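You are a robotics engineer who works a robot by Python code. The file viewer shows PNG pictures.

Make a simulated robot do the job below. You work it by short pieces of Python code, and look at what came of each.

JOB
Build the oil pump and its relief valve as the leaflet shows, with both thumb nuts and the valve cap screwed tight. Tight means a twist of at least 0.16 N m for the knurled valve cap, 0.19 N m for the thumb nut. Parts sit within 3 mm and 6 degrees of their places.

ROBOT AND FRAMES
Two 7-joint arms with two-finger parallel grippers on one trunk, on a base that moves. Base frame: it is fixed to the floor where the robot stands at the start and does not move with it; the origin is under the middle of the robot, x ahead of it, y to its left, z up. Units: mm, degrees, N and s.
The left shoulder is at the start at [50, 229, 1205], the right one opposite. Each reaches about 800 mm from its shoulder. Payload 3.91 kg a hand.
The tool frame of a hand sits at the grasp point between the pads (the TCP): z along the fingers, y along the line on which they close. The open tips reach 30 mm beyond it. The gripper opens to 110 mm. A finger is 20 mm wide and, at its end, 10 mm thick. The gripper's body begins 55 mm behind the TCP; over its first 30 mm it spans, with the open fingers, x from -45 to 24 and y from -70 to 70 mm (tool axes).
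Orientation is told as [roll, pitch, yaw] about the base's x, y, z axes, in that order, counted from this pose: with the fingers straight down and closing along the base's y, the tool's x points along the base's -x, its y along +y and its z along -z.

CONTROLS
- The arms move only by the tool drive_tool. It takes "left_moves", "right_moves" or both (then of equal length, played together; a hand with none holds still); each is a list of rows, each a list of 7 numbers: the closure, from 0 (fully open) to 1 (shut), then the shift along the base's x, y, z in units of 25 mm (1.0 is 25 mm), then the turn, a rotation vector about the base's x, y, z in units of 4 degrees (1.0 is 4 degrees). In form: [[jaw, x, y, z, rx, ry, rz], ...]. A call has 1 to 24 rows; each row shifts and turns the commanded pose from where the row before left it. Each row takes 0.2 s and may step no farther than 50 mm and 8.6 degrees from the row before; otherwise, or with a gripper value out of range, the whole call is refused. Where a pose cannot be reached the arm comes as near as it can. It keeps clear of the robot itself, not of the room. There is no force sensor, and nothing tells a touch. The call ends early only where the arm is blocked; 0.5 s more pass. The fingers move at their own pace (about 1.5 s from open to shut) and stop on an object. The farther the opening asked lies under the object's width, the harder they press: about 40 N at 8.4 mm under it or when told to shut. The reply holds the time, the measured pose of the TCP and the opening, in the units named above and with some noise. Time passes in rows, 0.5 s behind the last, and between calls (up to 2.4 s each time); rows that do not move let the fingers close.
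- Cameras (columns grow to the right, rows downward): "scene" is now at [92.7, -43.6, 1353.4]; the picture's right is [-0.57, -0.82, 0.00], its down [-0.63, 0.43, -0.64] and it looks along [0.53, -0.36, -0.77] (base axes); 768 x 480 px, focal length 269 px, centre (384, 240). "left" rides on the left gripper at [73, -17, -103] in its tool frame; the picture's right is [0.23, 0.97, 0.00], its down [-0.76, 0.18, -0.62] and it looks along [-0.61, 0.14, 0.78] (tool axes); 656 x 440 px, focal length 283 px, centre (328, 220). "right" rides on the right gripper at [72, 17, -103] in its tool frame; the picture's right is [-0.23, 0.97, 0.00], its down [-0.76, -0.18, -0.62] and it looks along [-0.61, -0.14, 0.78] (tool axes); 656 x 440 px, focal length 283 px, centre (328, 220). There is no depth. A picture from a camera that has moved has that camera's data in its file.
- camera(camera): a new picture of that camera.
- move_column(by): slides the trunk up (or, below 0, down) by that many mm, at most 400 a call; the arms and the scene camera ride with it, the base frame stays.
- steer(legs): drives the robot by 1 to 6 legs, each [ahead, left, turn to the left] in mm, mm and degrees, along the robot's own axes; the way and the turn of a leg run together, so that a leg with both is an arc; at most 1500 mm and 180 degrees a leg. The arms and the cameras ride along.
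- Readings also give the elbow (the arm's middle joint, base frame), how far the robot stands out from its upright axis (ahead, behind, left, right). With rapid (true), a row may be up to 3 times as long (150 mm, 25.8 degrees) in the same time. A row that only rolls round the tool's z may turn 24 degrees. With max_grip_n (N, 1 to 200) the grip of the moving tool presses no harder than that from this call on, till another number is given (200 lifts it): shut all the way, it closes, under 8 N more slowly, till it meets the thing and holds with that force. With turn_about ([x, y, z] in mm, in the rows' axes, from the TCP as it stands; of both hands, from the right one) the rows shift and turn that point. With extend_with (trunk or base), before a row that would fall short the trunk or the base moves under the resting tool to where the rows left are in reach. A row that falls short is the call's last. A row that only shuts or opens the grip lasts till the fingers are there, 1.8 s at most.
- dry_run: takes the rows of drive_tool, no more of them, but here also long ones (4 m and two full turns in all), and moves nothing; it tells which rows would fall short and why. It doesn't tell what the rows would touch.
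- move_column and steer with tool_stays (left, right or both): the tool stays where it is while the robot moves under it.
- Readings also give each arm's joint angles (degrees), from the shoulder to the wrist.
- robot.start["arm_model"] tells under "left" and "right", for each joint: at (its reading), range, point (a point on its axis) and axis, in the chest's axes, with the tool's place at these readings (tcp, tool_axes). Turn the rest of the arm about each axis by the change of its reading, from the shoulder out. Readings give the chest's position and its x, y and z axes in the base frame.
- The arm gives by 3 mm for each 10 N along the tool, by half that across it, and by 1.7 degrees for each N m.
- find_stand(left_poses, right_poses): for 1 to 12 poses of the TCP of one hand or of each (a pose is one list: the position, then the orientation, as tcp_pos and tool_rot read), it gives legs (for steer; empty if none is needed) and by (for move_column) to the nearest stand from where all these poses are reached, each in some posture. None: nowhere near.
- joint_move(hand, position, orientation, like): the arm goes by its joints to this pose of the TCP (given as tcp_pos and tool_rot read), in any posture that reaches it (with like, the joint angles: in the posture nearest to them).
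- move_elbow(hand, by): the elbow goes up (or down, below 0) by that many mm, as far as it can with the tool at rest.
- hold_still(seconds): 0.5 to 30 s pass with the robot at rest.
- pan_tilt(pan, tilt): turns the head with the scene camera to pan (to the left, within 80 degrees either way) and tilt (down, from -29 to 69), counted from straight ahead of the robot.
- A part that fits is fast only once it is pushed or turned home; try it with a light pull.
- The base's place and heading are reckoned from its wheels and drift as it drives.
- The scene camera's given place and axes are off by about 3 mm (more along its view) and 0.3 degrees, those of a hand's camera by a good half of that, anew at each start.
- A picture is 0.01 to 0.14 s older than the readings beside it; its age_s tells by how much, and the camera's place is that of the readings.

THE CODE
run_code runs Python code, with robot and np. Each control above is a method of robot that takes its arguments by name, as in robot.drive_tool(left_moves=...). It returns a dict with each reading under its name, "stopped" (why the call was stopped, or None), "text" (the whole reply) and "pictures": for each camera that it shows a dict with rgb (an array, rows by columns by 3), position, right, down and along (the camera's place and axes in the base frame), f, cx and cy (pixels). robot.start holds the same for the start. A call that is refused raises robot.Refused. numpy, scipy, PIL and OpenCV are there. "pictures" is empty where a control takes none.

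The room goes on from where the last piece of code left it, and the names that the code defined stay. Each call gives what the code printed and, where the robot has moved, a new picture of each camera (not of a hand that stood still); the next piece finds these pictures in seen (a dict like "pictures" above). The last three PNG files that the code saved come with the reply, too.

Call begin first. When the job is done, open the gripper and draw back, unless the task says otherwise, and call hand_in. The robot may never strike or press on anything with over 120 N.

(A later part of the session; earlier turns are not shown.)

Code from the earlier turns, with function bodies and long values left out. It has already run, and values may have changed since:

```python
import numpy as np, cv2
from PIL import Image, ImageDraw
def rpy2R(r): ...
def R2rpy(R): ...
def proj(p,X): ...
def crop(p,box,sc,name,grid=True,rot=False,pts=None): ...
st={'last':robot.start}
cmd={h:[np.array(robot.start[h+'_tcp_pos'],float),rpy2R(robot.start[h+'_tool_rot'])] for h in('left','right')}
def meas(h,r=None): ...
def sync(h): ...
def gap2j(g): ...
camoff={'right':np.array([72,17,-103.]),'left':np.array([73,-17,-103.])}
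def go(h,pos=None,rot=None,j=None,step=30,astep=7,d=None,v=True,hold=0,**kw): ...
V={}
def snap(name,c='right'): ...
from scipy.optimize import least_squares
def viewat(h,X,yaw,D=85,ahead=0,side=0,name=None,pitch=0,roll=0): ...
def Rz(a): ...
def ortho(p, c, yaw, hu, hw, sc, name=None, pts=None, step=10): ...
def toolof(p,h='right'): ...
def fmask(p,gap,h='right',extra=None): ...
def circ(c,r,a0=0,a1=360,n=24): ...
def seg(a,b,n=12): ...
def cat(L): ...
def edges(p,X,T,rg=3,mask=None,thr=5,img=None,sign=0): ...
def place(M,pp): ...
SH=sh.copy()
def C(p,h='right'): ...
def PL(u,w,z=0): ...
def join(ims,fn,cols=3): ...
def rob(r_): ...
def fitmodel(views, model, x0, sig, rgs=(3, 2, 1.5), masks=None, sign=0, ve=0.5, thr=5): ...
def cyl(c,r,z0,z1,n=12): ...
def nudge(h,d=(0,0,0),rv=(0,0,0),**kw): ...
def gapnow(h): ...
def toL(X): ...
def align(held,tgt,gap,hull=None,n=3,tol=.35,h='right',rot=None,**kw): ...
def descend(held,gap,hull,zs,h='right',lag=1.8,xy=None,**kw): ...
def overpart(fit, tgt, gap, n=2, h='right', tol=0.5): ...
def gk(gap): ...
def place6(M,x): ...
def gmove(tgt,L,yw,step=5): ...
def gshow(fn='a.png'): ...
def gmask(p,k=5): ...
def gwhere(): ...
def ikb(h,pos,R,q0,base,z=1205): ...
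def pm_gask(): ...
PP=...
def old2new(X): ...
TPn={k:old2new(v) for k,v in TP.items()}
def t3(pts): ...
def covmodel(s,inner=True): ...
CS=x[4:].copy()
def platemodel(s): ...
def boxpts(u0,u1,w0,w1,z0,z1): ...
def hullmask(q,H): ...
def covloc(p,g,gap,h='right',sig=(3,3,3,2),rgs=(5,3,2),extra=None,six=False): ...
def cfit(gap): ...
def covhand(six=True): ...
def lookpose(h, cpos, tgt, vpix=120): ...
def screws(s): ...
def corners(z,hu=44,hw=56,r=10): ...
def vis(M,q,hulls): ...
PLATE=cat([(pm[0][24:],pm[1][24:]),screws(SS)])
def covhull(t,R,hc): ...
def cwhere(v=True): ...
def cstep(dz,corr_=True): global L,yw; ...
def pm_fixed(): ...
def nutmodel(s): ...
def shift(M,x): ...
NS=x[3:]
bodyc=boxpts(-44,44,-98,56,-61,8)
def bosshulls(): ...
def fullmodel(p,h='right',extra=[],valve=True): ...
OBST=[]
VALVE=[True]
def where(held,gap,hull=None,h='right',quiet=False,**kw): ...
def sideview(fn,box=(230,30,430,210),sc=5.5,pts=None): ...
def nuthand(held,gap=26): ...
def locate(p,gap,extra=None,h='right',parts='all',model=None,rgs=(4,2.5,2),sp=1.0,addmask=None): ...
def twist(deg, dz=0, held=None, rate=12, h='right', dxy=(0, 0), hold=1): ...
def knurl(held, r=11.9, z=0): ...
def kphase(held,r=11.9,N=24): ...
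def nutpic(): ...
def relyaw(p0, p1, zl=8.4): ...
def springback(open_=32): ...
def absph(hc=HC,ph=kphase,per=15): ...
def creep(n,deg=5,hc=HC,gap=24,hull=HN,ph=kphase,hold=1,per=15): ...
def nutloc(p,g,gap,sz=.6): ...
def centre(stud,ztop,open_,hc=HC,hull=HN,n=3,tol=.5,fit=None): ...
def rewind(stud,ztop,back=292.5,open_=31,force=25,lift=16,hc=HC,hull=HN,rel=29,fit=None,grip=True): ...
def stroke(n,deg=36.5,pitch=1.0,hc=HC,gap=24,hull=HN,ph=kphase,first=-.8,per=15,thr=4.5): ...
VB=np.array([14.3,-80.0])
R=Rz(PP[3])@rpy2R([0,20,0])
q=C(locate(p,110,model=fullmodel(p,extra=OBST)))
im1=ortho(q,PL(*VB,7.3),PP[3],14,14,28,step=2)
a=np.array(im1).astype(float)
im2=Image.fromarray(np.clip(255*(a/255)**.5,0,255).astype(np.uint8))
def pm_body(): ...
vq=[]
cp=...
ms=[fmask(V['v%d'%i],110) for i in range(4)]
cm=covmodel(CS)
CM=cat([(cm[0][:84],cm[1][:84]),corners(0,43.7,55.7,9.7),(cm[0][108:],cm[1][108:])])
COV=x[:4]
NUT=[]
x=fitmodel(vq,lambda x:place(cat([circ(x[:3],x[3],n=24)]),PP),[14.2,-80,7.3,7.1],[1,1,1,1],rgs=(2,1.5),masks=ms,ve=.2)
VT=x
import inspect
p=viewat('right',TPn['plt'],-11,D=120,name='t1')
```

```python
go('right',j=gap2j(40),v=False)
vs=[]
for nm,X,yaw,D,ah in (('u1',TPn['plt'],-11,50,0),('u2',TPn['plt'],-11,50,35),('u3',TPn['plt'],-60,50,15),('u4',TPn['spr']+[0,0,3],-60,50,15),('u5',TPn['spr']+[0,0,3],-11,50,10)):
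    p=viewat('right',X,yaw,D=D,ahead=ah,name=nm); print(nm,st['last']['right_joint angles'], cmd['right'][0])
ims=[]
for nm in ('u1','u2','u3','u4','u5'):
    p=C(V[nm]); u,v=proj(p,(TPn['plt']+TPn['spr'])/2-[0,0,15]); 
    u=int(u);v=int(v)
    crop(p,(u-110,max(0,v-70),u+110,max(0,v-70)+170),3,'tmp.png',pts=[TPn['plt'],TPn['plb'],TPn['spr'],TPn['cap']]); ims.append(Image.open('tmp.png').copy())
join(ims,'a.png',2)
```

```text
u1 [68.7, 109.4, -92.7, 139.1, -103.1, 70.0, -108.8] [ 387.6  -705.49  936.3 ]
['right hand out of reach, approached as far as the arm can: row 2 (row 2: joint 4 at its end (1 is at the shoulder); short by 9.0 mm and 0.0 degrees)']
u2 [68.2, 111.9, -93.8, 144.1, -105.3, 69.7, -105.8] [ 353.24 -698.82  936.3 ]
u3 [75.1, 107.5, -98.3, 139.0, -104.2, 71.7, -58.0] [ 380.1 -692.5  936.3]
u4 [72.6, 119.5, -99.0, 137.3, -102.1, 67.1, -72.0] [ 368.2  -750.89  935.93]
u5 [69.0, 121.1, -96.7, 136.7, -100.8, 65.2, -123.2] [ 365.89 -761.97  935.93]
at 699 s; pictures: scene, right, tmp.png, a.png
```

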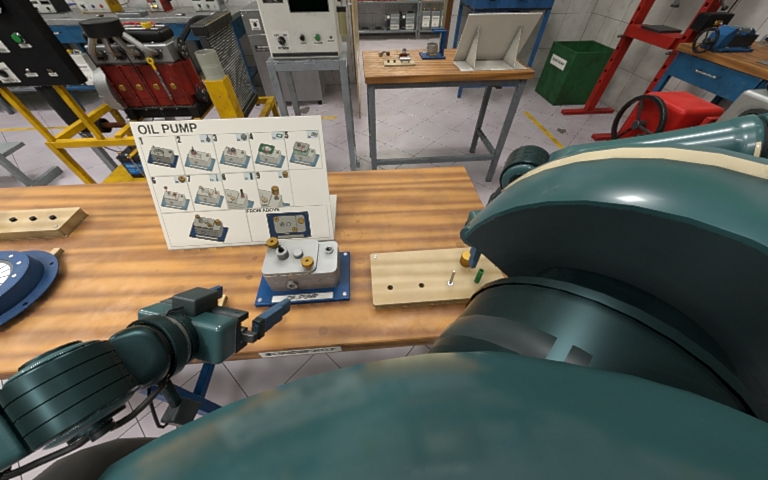

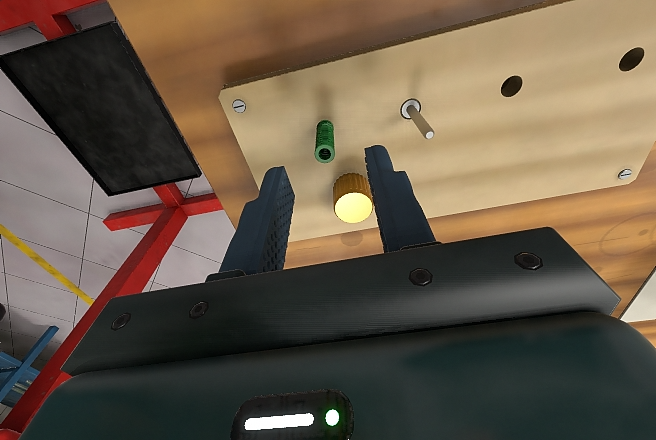

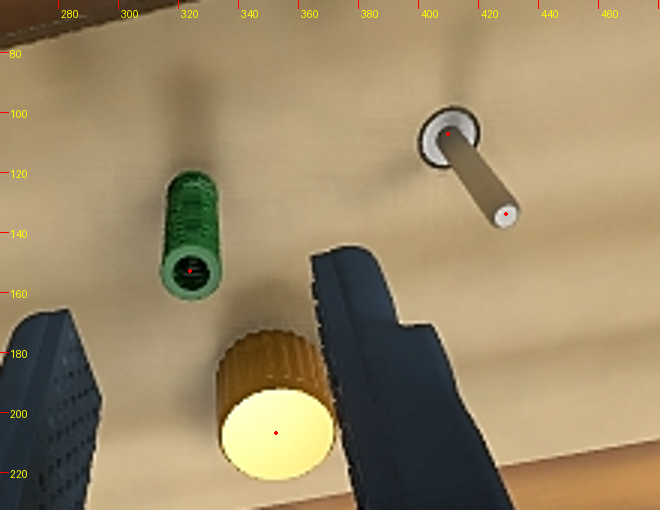

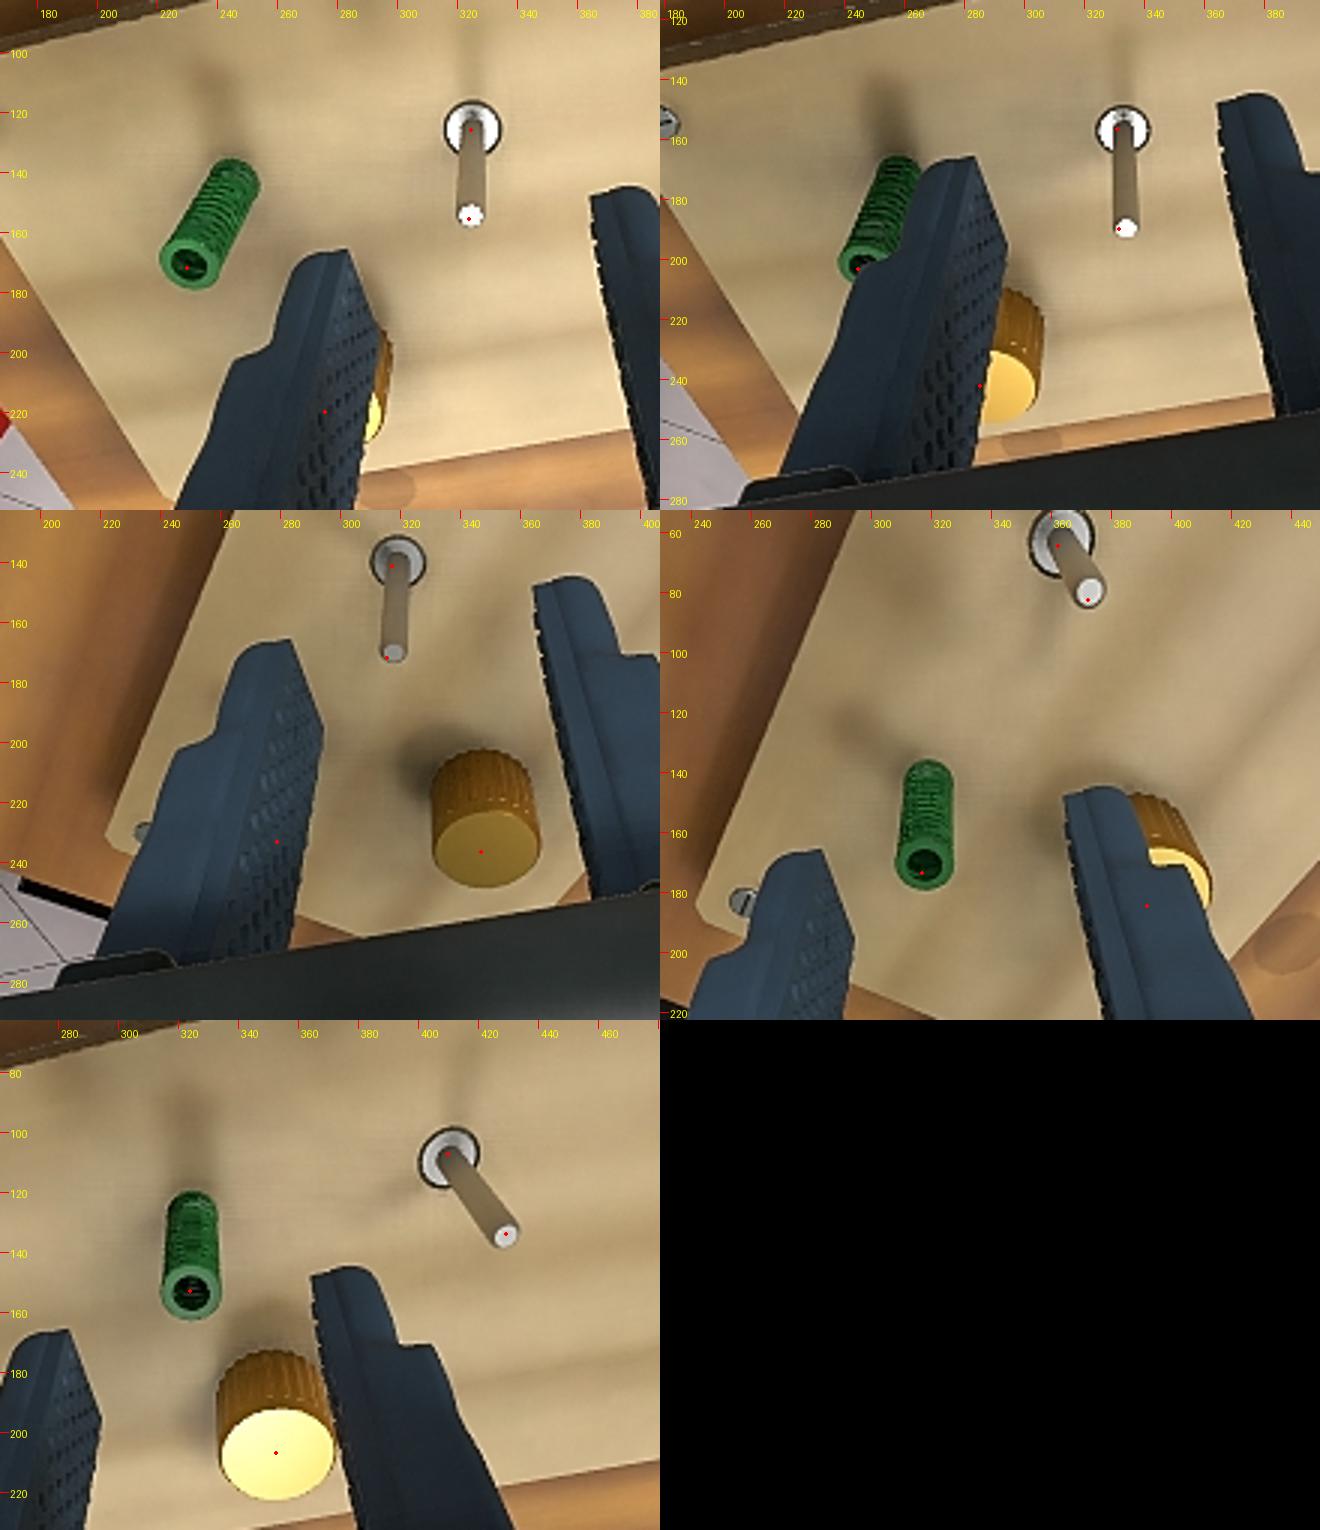

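```python
print(meas('right')[0],cmd['right'][0], toolof(V['u5'])[0])
names=['t1','u1','u2','u3','u4','u5']
vs=[C(V[n]) for n in names]; ms=[fmask(V[n],110 if n=='t1' else 40) for n in names]
def sil(p,c,r,z0,z1,n=10):
    d=np.array(c[:2])-p['position'][:2]; D=np.linalg.norm(d); d/=D; nn=np.array([-d[1],d[0]]); a=np.arcsin(min(1,r/D))
    return cat([seg(np.r_[np.array(c[:2])+r*(s*nn*np.cos(a)-d*np.sin(a)),z0],np.r_[np.array(c[:2])+r*(s*nn*np.cos(a)-d*np.sin(a)),z1],n) for s in(1,-1)])
def near(p,c,r,half=70,n=12,far=False):
    d=p['position'][:2]-np.array(c[:2]); a=np.degrees(np.arctan2(d[1],d[0]))+(180 if far else 0); return circ(c,r,a-half,a+half,n)
def fitmv(views,model,x0,sig,rgs=(3,2,1.5),masks=None,ve=0.5,thr=5):
    # model(x,p)->(X,T)
    x0=np.array(x0,float); sig=np.array(sig,float); n=len(x0); nv=len(views)
    x=np.r_[x0,np.zeros(3*nv if ve else 0)]
    sh=(lambda x,i: x[n+3*i:n+3*i+3]) if ve else (lambda x,i:0)
    for rg in rgs:
        Ms=[]
        for i,p in enumerate(views):
            X,T=model(x[:n],p); Ms.append(edges(p,X+sh(x,i),T,rg,None if masks is None else masks[i],thr=thr,img=p.get('img')))
        def f(x):
            res=[rob(((proj(p,model(x[:n],p)[0]+sh(x,i))-m)*nn).sum(1)[ok]/.5) for i,(p,(m,nn,ok)) in enumerate(zip(views,Ms))]
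            return np.r_[np.concatenate(res),(x[:n]-x0)/sig,x[n:]/(ve or 1)]
        s=least_squares(f,x,max_nfev=30); x=s.x
    st['fit']=(sum(m[2].sum() for m in Ms),np.sqrt(2*s.cost/len(s.fun)),x[n:].reshape(-1,3))
    return x[:n]
def allm(x,p):
    pl=x[0:3]; rs=x[3]; hb=x[4:7]; rh=x[7]; sp=x[8:11]; ro,ri=x[11:13]; cp=x[13:16]; rc=x[16]; sb=x[17:20]; zc=x[20]; rcb=x[21]
    return cat([near(p,pl,rs,80,8,True),sil(p,pl,rs,pl[2]-20,pl[2]-3,6),near(p,hb,rh,130,16,False),circ(sp,ri,n=12),near(p,sp,ro,90,10,True),near(p,sb,ro,60,8),circ(cp,rc,n=24),near(p,[cp[0],cp[1],zc],rcb,60,10)])
x0=np.r_[TPn['plt'],2.6,TPn['plb'],6,TPn['spr'],6,3.5,TPn['cap'],14,TPn['spr'][:2],840,840,14.5]
x=fitmv(vs,allm,x0,[2]*22,rgs=(3,2,1.5,1.5),masks=ms,ve=.8)
print(x[:4],x[4:8],x[8:13],x[17:20],x[13:17],x[20:],st['fit']); XT=x.copy()
ims=[]
for i in (1,3,5,4):
    p=vs[i]; u,v=proj(p,(TPn['plt']+TPn['spr'])/2-[0,0,15]); u=int(u);v=int(v)
    crop(p,(u-80,max(0,v-50),u+80,max(0,v-50)+150),4.5,'tmp.png',pts=allm(x,p)[0]+st['fit'][2][i]); ims.append(Image.open('tmp.png').copy())
join(ims,'a.png',2)
import os; os.remove('tmp.png')
```

```text
[ 376.7 -762.2  936.1] [ 365.89 -761.97  935.93] [ 377.33 -763.08  935.3 ]
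[ 387.82 -704.6   883.9     2.9 ] [ 388.   -704.75  839.9     5.86] [ 376.46 -763.46  881.67    6.04    3.62] [ 376.48 -763.45  840.22] [ 430.7  -764.52  867.52   13.8 ] [839.82  14.45] (np.int64(437), np.float64(0.45483414304037734), array([[ 0.03,  0.17,  0.32],
       [-0.63, -0.35, -0.19],
       [ 0.24,  0.63,  0.25],
       [ 0.68,  0.42,  0.42],
       [-0.42,  0.35, -0.79],
       [ 0.63, -0.73, -0.55]]))
at 699 s; pictures: a.png
```

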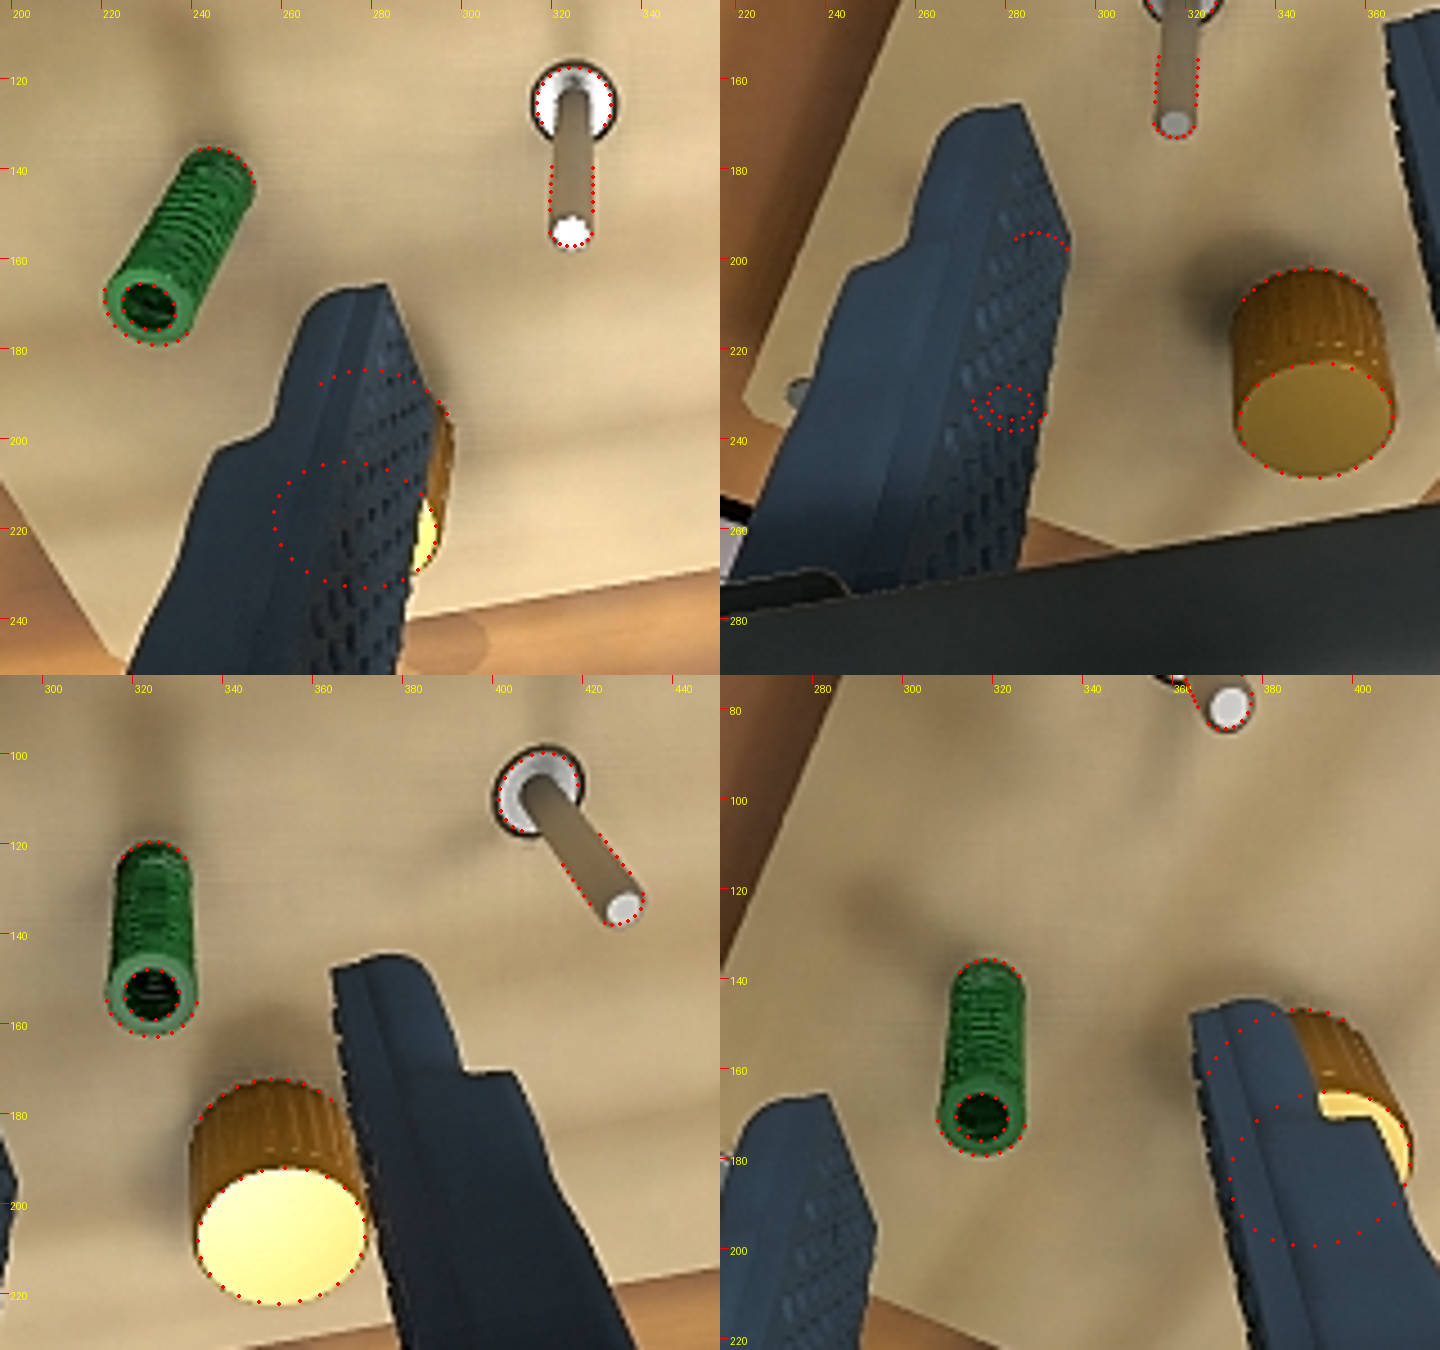

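```python
sync('right'); print(cmd['right'][0],R2rpy(cmd['right'][1]))
PLT=np.array([387.85,-704.65,884.8]); SPR=np.array([376.46,-763.46,881.7]); CAP=np.array([430.7,-764.5,867.5])
def plm(x,p):
    pl=x[:3]
    return cat([near(p,pl-[0,0,.9],2.9,80,8,True),sil(p,pl,2.9,pl[2]-20,pl[2]-3,6),near(p,pl-[0,0,44.9],5.86,130,16,False)])
def plloc(p,gap=22): return fitmv([C(p)],plm,PLT,[3,3,.5],rgs=(4,2,1.5),masks=[fmask(p,gap)],ve=0)
go('right',PLT+[0,0,40],[0,0,-11],j=gap2j(22),hold=3)
l,x,R=overpart(plloc,[0,.5,38],22,n=2)
crop(C(V['cur']),(260,90,400,220),7,'a.png',pts=plm(x,C(V['cur']))[0]); print(st['last']['right_joint angles'])
```

```text
[ 376.7 -762.2  936.1] [  0.    0.3 -10.6]
right t 699.8 pos [387.5, -704.0, 924.8] rot [0.1, -0.4, -11.3] gap 22.5 | cmd [ 387.85 -704.65  924.8 ] [  0.   0. -11.] | stop None
  in tool [-0.39 -0.34 39.63] world [ 388.07 -703.67  884.8 ] rot [  0.    -0.25 -11.08] (np.int64(35), np.float64(0.3786075869604536))
  in tool [ 0.68  0.73 37.88] world [ 387.07 -704.31  884.69] rot [  0.02  -0.29 -11.19] (np.int64(36), np.float64(0.4843991824785026))
  in tool [-0.04  0.86 37.44] world [ 387.75 -704.4   884.6 ] rot [  0.06  -0.36 -11.04] (np.int64(36), np.float64(0.47464527570146126))
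[68.2, 108.8, -96.0, 138.7, -106.4, 67.2, -107.2]
at 701 s; pictures: scene, right, a.png
```

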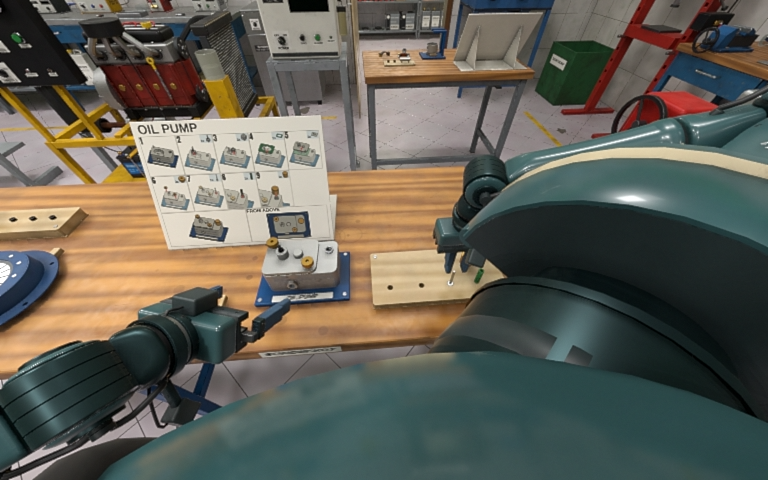

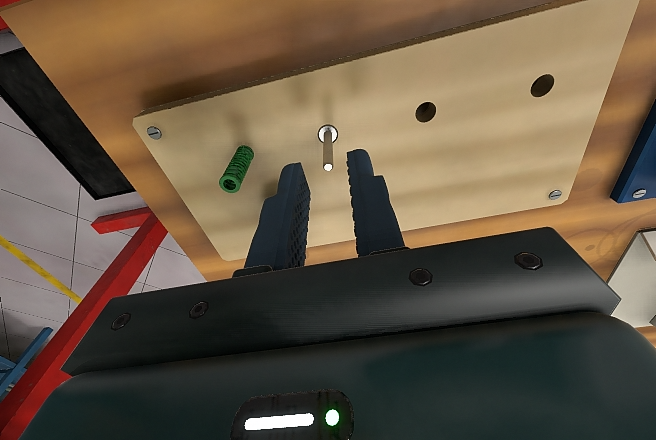

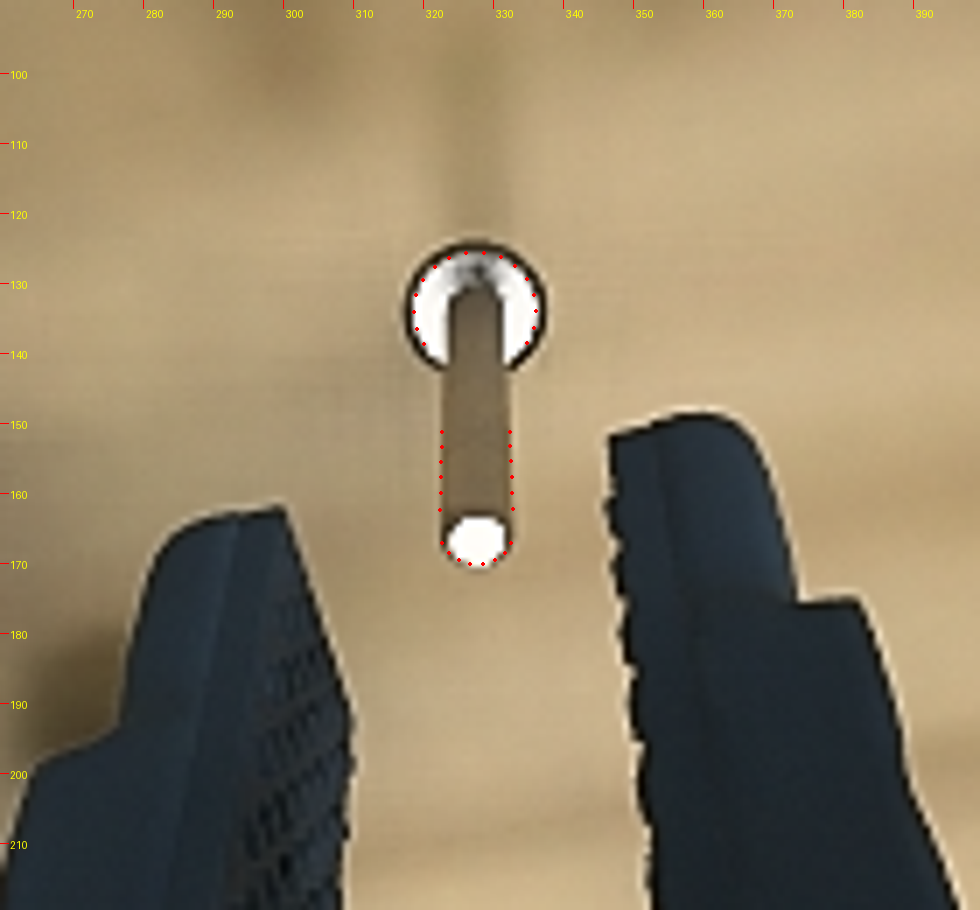

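```python
nudge('right',[0,0,-18.5],step=5,hold=1)
l,x,R=overpart(plloc,[0,.5,19],22,n=2,tol=.4)
crop(C(V['cur']),(260,100,400,230),7,'a.png',pts=plm(x,C(V['cur']))[0]); print(st['last']['right_joint angles'])
```

```text
in tool [ 0.05  2.18 20.11] world [ 386.84 -704.48  884.72] rot [  0.03  -0.34 -11.08] (np.int64(35), np.float64(0.5224335043227458))
  in tool [-0.21 -0.1  19.67] world [ 388.14 -704.07  884.93] rot [  0.08  -0.33 -11.09] (np.int64(36), np.float64(0.5096273067659666))
  in tool [ 0.18  0.7  17.44] world [ 386.37 -703.36  884.73] rot [  0.05  -0.3  -11.01] (np.int64(35), np.float64(0.4485174462863353))
[66.1, 106.4, -98.7, 136.8, -110.1, 63.6, -105.3]
at 704 s; pictures: scene, right, a.png
```

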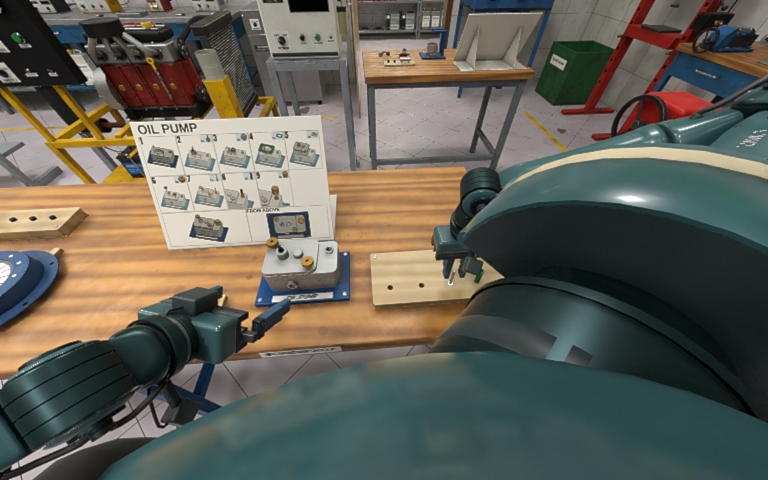

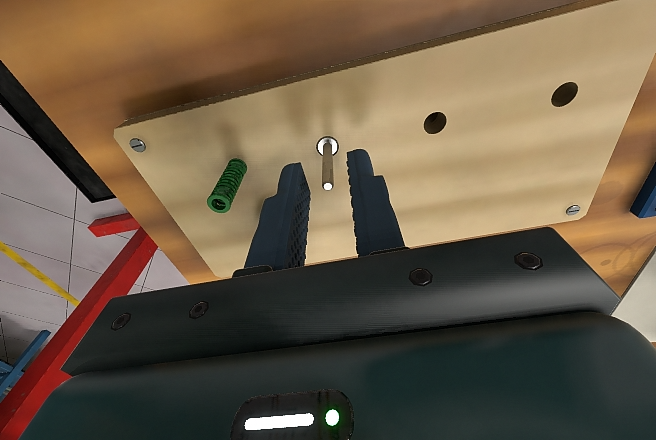

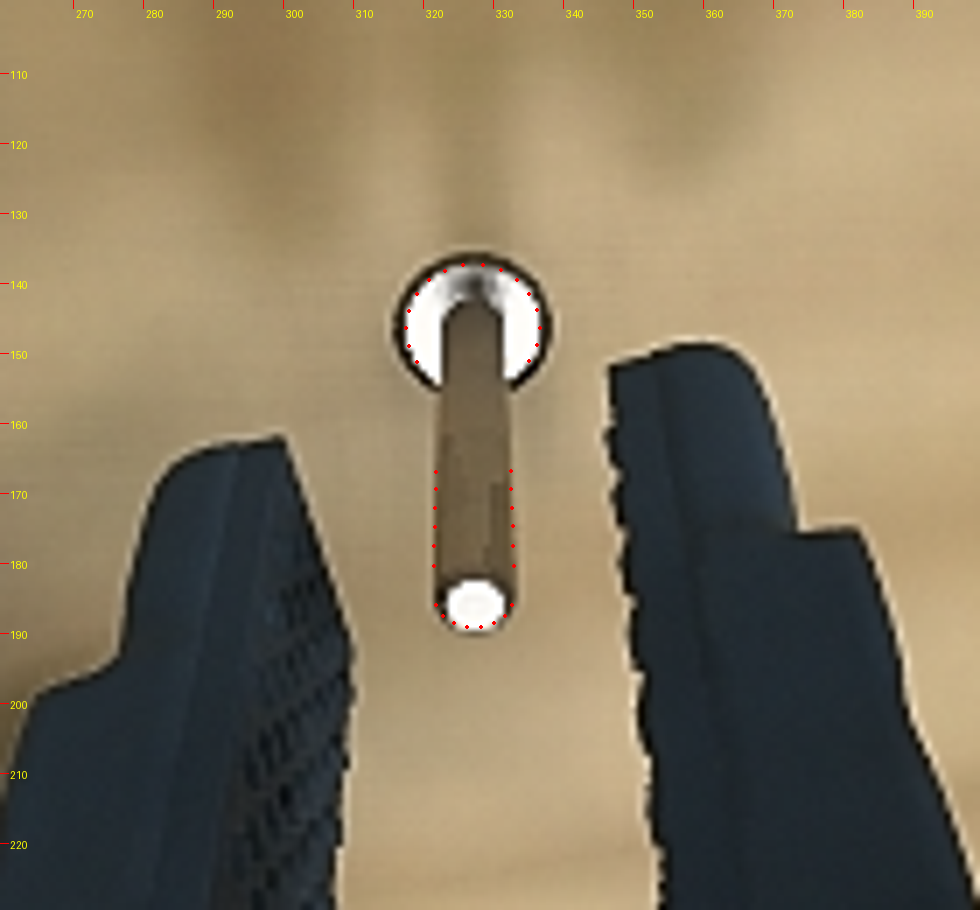

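```python
go('right',j=1,max_grip_n=12,hold=3); pa=snap('g0')
nudge('right',[0,0,10],step=3,hold=1); pb=snap('g1')
nudge('right',[0,0,25],step=5,hold=2); pc=snap('g2'); print(gapnow('right'))
ims=[Image.fromarray(p['rgb']).crop((297,105,357,205)).resize((480,800),Image.BICUBIC) for p in (pa,pb,pc)]; join(ims,'a.png',3)
```

```text
right t 706.4 pos [387.1, -704.1, 902.9] rot [0.2, -0.3, -11.2] gap 5.0 | cmd [ 387.83 -704.16  903.02] [  0.   0. -11.] | stop None
5.0
at 709 s; pictures: scene, right, a.png
```

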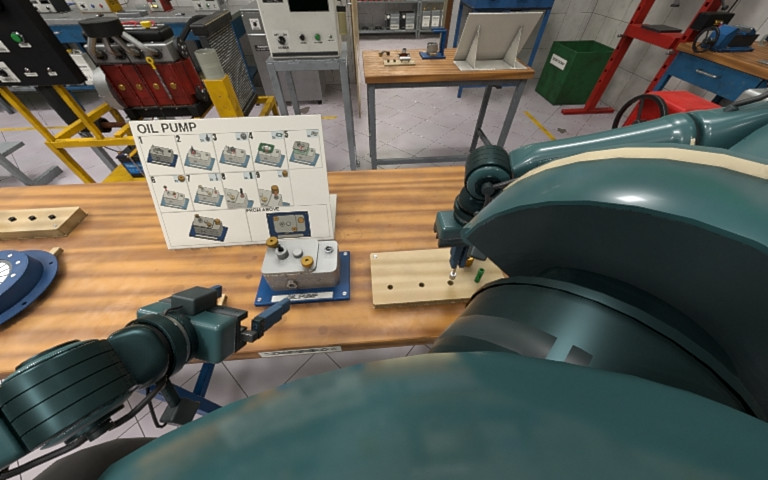

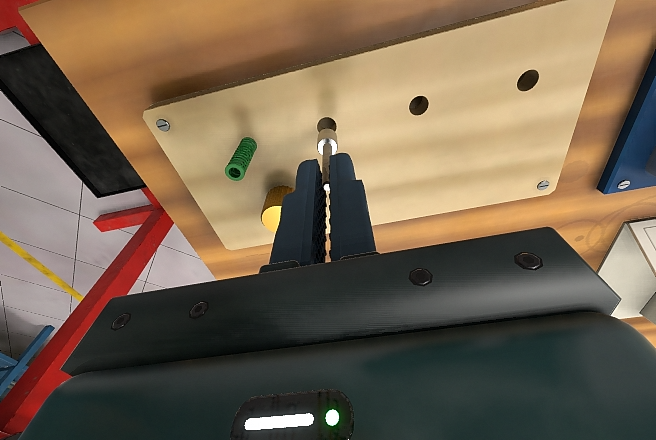

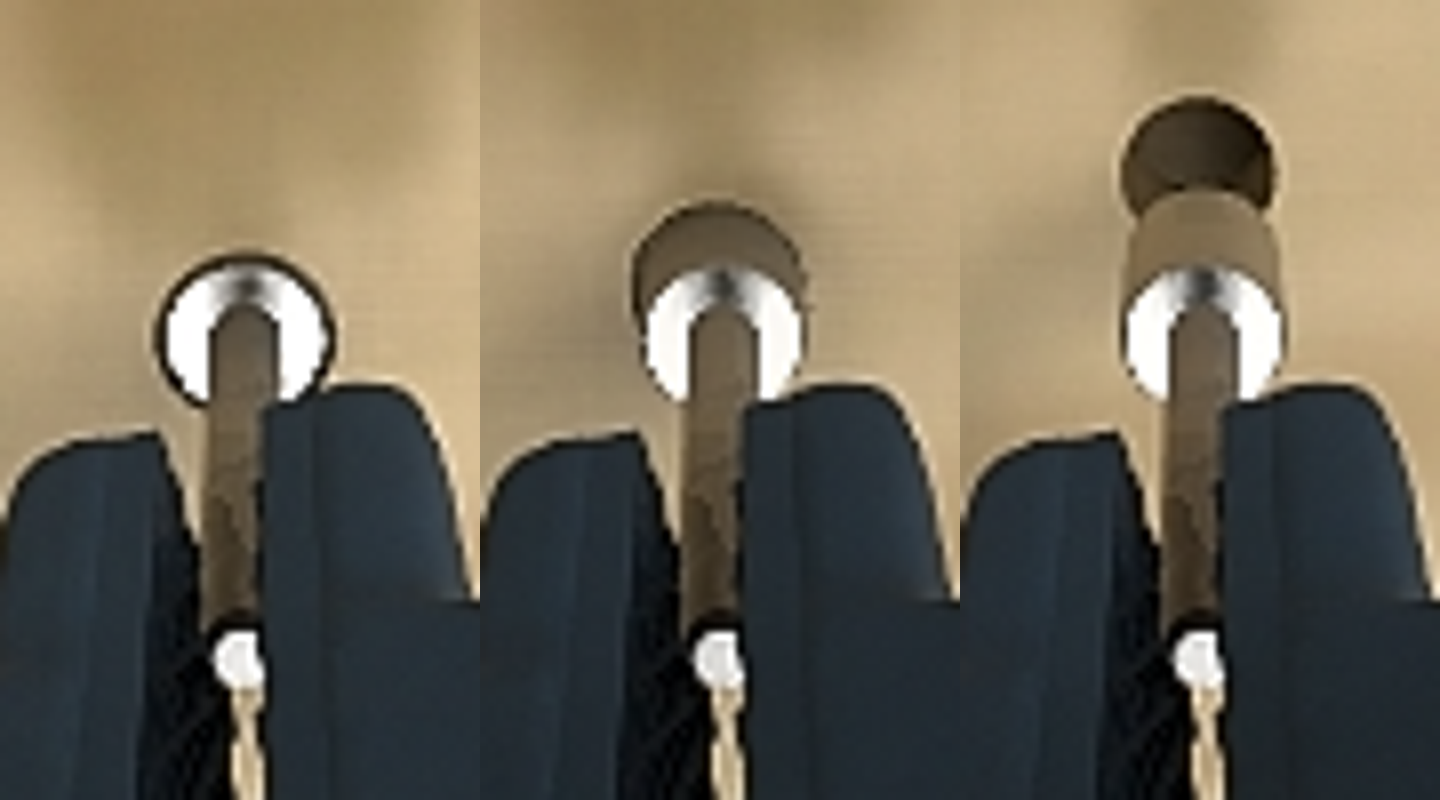

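```python
def toolview(p,h='right'):
    # camera expressed in a tool-like frame with z up (x,-y,-z -> keeps handedness): X=(−x, y, −z)
    q=dict(C(p,h)); t,R=toolof(p,h); M=np.diag([-1.,1,-1])@R.T
    q['position']=M@(q['position']-t)
    for k in('right','down','along'): q[k]=M@q[k]
    return q
tv=[toolview(V[n]) for n in('g0','g2')]
def hm(x,p): return cat([near(p,x[:3],5.86,110,16)])
a=fitmv([tv[1]],hm,[0,.5,-62.4],[1,1,.3],ve=0); print('head top',a,st['fit'])
b=fitmv([tv[1]],lambda x,p:near(p,[a[0],a[1],x[0]],5.9,40,8),[-78],[5],ve=0); print('bottom',b,st['fit'])
crop(tv[1],(297,105,357,205),9,'b.png',pts=np.r_[hm(a,tv[1])[0],near(tv[1],[a[0],a[1],b[0]],5.9,80,12)[0]])
HP=np.array([-a[0],a[1],-b[0]]); HPL=[(7,58,82),(4,17,60)]
go('right',[420,-660,1005],step=20,v=False)
go('right',PL(14.2,-80.1,8.1+25+HP[2]),step=25,hold=2)
L,R=where(HP,6,HPL); print(st['last']['right_joint angles'])
sideview('a.png',pts=[PL(*L),PL(14.2,-80.1,8.1)]);
```

```text
head top [ -0.06   0.52 -62.4 ] (np.int64(16), np.float64(0.3241236110208721), array([], shape=(0, 3), dtype=float64))
bottom [-78.33] (np.int64(8), np.float64(0.2600554329371567), array([], shape=(0, 3), dtype=float64))
right t 712.8 pos [509.7, -462.5, 998.8] rot [0.1, -0.3, -11.0] gap 5.0 | cmd [ 511.93 -460.05 1000.79] [  0.   0. -11.] | stop None
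  part [ 12.29 -82.34  31.74] rot [  0.14  -0.4  -11.16] cmd-act [2.39 2.95 1.36] dyaw 0.16 (162, 0.55)
[79.8, 54.4, -80.8, 107.9, -95.7, 92.6, -87.1]
at 713 s; pictures: scene, right, b.png, a.png
```

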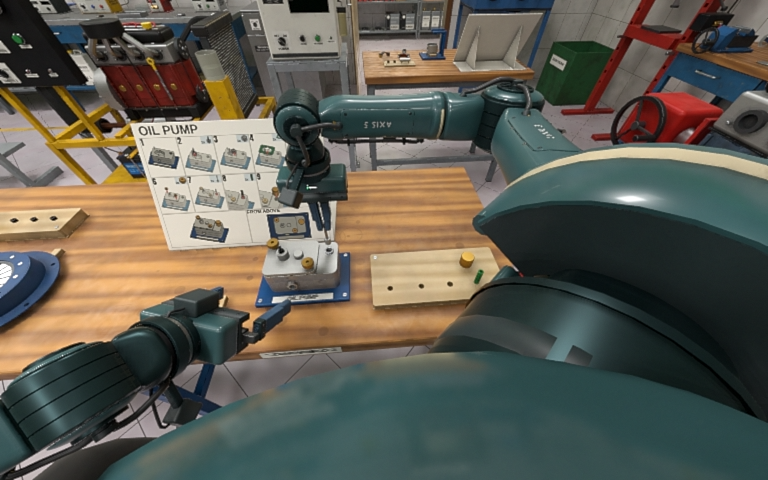

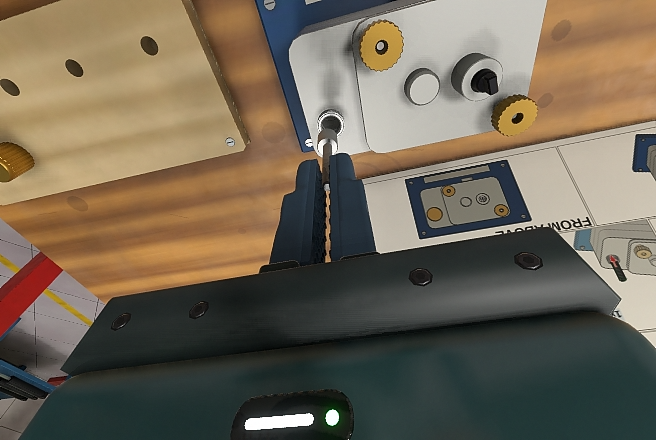

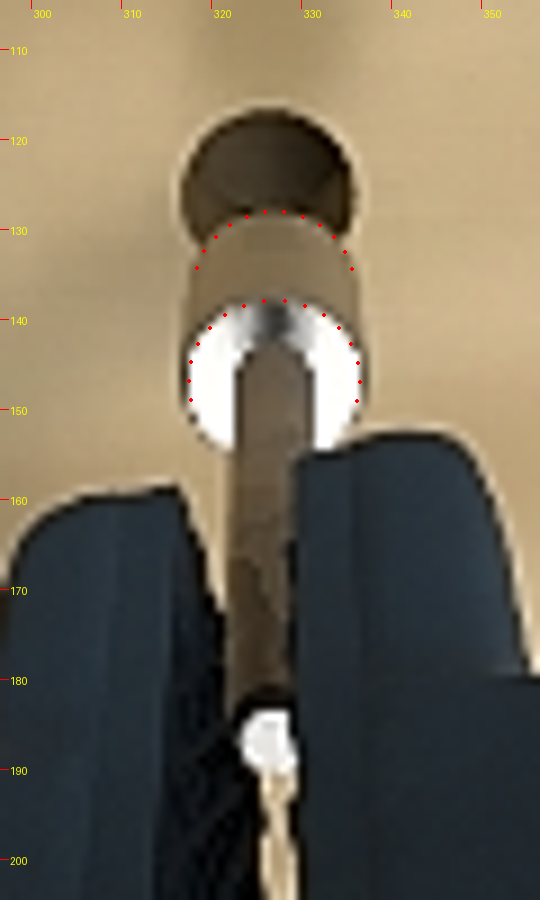

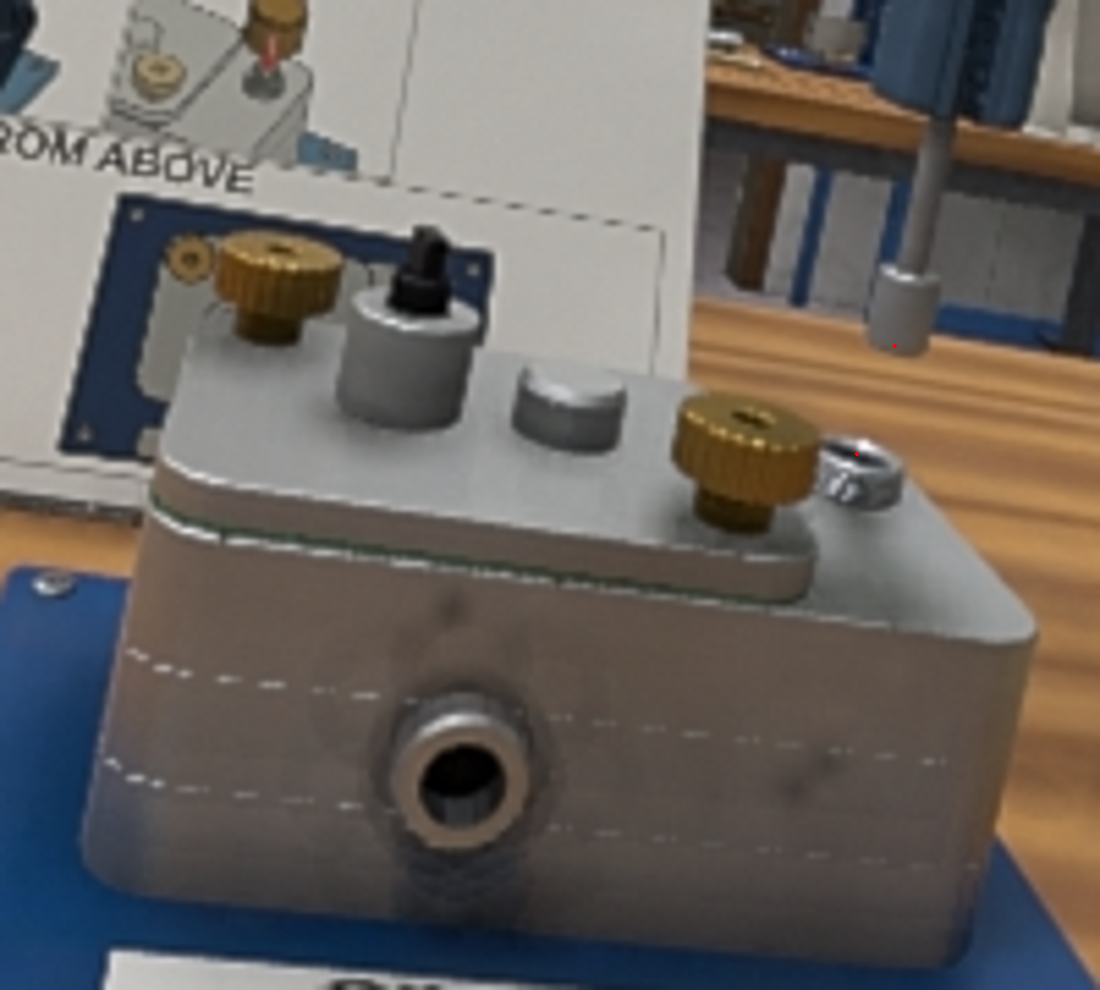

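```python
print(toL(st['sq']['position']), toL(cmd['left'][0]), R2rpy(cmd['left'][1]), st['last']['left_joint angles'])
d=Rz(PP[3])@np.array([0,-70,0])
r=robot.dry_run(left_moves=[[0,*[float(a) for a in d/25],0,0,0]]); print(r['text'])
```

```text
[-282.6    47.34  110.13] [-164.28   28.25   98.95] [ -2.38 -50.34 -26.73] [68.7, 32.6, -90.2, 126.5, -145.7, 52.2, -131.0]
every row is in reach
at 713 s; pictures: scene
```

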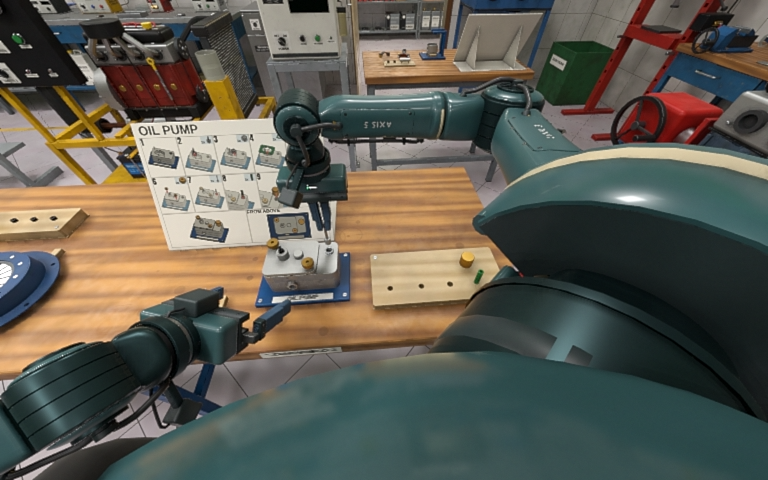

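```python
nudge('left',Rz(PP[3])@np.array([0,-70,0]),step=15,hold=2)
VX=np.array([14.2,-80.1])
align(HP,[*VX,22],6,HPL,n=1,rot=rpy2R([0,0,-11]))
L=align(HP,[*VX,13],6,HPL,n=3,rot=rpy2R([0,0,-11]))
q=C(st['q']); R=toolof(st['q'])[1]
crop(q,(297,105,357,185),12,'b.png',pts=np.r_[circ(PL(*VX,8.1),7.4)[0],near(q,PL(*L),5.9,70,10)[0]])
p=snap('side','left'); uv=proj(C(p,'left'),PL(*VX,15)); print(uv); u,v=uv.astype(int); SB=(u-50,v-40,u+50,v+60)
sideview('a.png',SB,9,pts=[PL(*L),PL(14.2,-80.1,8.1)]);
```

```text
part [ 12.16 -82.63  31.71] rot [  0.16  -0.38 -11.16] cmd-act [2.5  3.27 1.39] dyaw 0.16 (163, 0.56)
  part [ 14.3  -77.88  23.19] rot [  0.21   0.21 -11.17] cmd-act [2.11 1.33 0.21] dyaw 0.33 (156, 0.54)
  part [ 14.3  -77.88  23.19] rot [  0.21   0.21 -11.17] cmd-act [2.11 1.33 0.21] dyaw 0.33 (156, 0.54)
  part [ 14.62 -80.66  13.51] rot [ -0.31   0.1  -10.67] cmd-act [ 1.56  1.45 -0.3 ] dyaw -0.0 (149, 0.56)
  part [ 14.36 -80.4   13.32] rot [  0.19   0.06 -11.21] cmd-act [ 1.33  2.01 -0.61] dyaw 0.21 (148, 0.56)
[332.24 142.68]
at 717 s; pictures: scene, right, left, b.png, a.png
```

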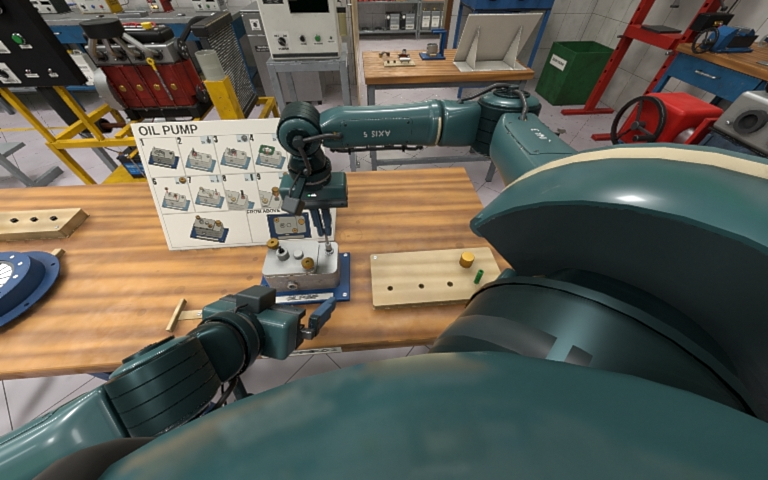

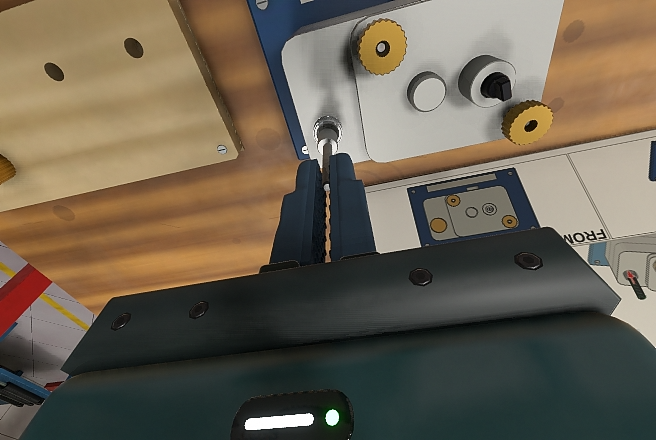

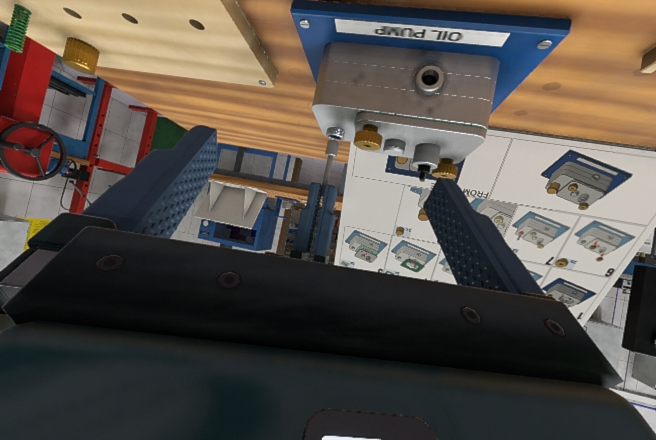

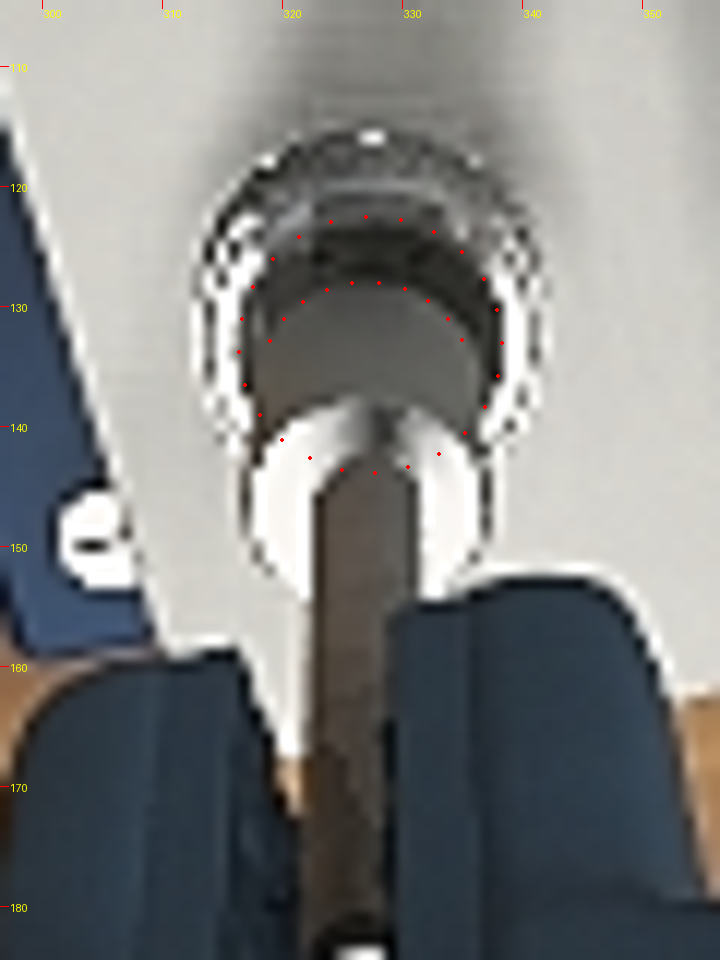

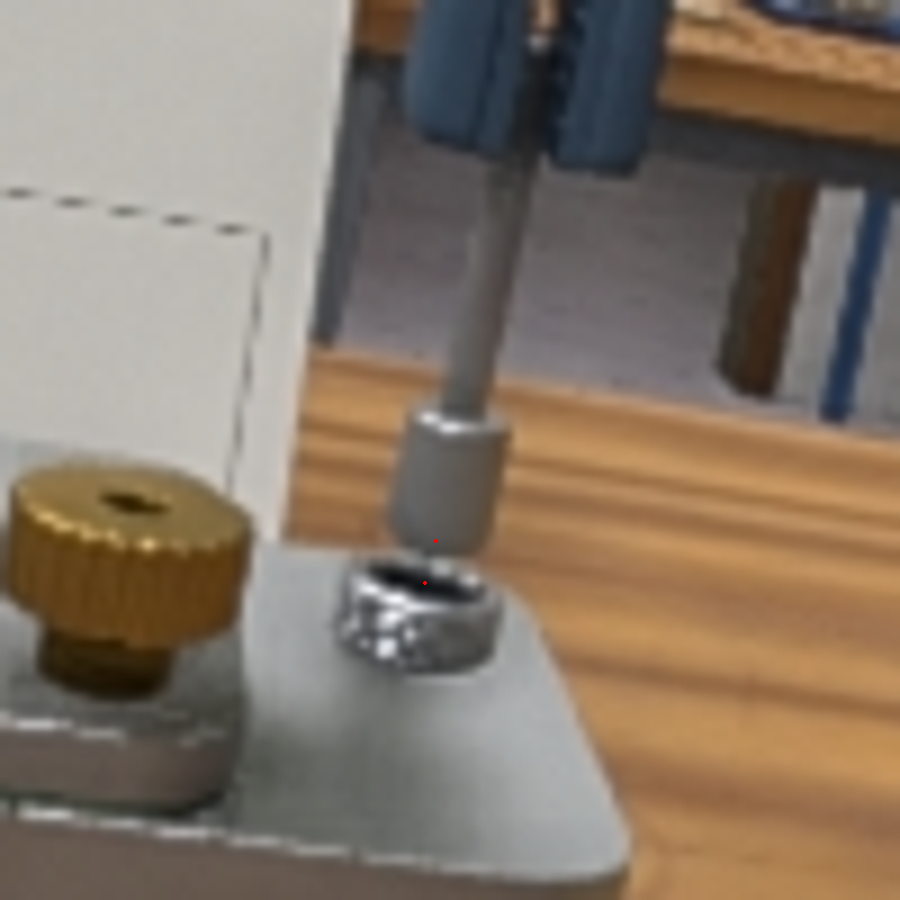

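```python
def stemtop():
    p=V['cur']; g=p['rgb'][175:200,322:330].astype(float).mean(-1); w=np.maximum(0,g-0.75*g[:15].max())[:15]; return round(float((w.sum(1)*np.arange(175,190)).sum()/w.sum()),2)
VALVE[0]=False
print(stemtop())
for zs in ([10,7,4],[0,-6,-12]):
    ok=descend(HP,6,HPL,zs,xy=VX); print(ok,stemtop())
    if not ok: break
crop(C(st['q']),(297,115,357,205),10,'b.png')
sideview('a.png',SB,9);
```

```text
184.8
  part [ 14.35 -80.4   13.32] rot [  0.19   0.06 -11.21] cmd-act [ 1.33  2.01 -0.61] dyaw 0.21 (148, 0.56)
  part [ 14.38 -79.43   9.25] rot [  0.2    0.08 -11.18] cmd-act [1.27 1.06 0.14] dyaw 0.17 (150, 0.51)
  part [ 14.23 -80.18   6.32] rot [  0.21   0.11 -11.17] cmd-act [1.28 1.42 0.07] dyaw 0.16 (147, 0.58)
  part [ 14.15 -80.22   3.3 ] rot [  0.18   0.08 -11.2 ] cmd-act [1.4  1.42 0.09] dyaw 0.2 (147, 0.51)
True 184.85
  part [ 14.15 -80.22   3.3 ] rot [  0.18   0.08 -11.2 ] cmd-act [1.4  1.42 0.09] dyaw 0.2 (147, 0.51)
  part [ 14.01 -80.51   0.29] rot [  0.27   0.07 -11.21] cmd-act [ 1.54  1.83 -0.2 ] dyaw 0.21 (149, 0.5)
  part [ 15.03 -80.26  -5.57] rot [  0.22   0.04 -11.26] cmd-act [ 0.68  1.75 -0.34] dyaw 0.26 (144, 0.48)
  part [ 14.54 -80.1  -11.97] rot [  0.2   -0.06 -11.25] cmd-act [0.8  1.67 0.06] dyaw 0.25 (146, 0.52)
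True 186.19
at 722 s; pictures: scene, right, b.png, a.png
```

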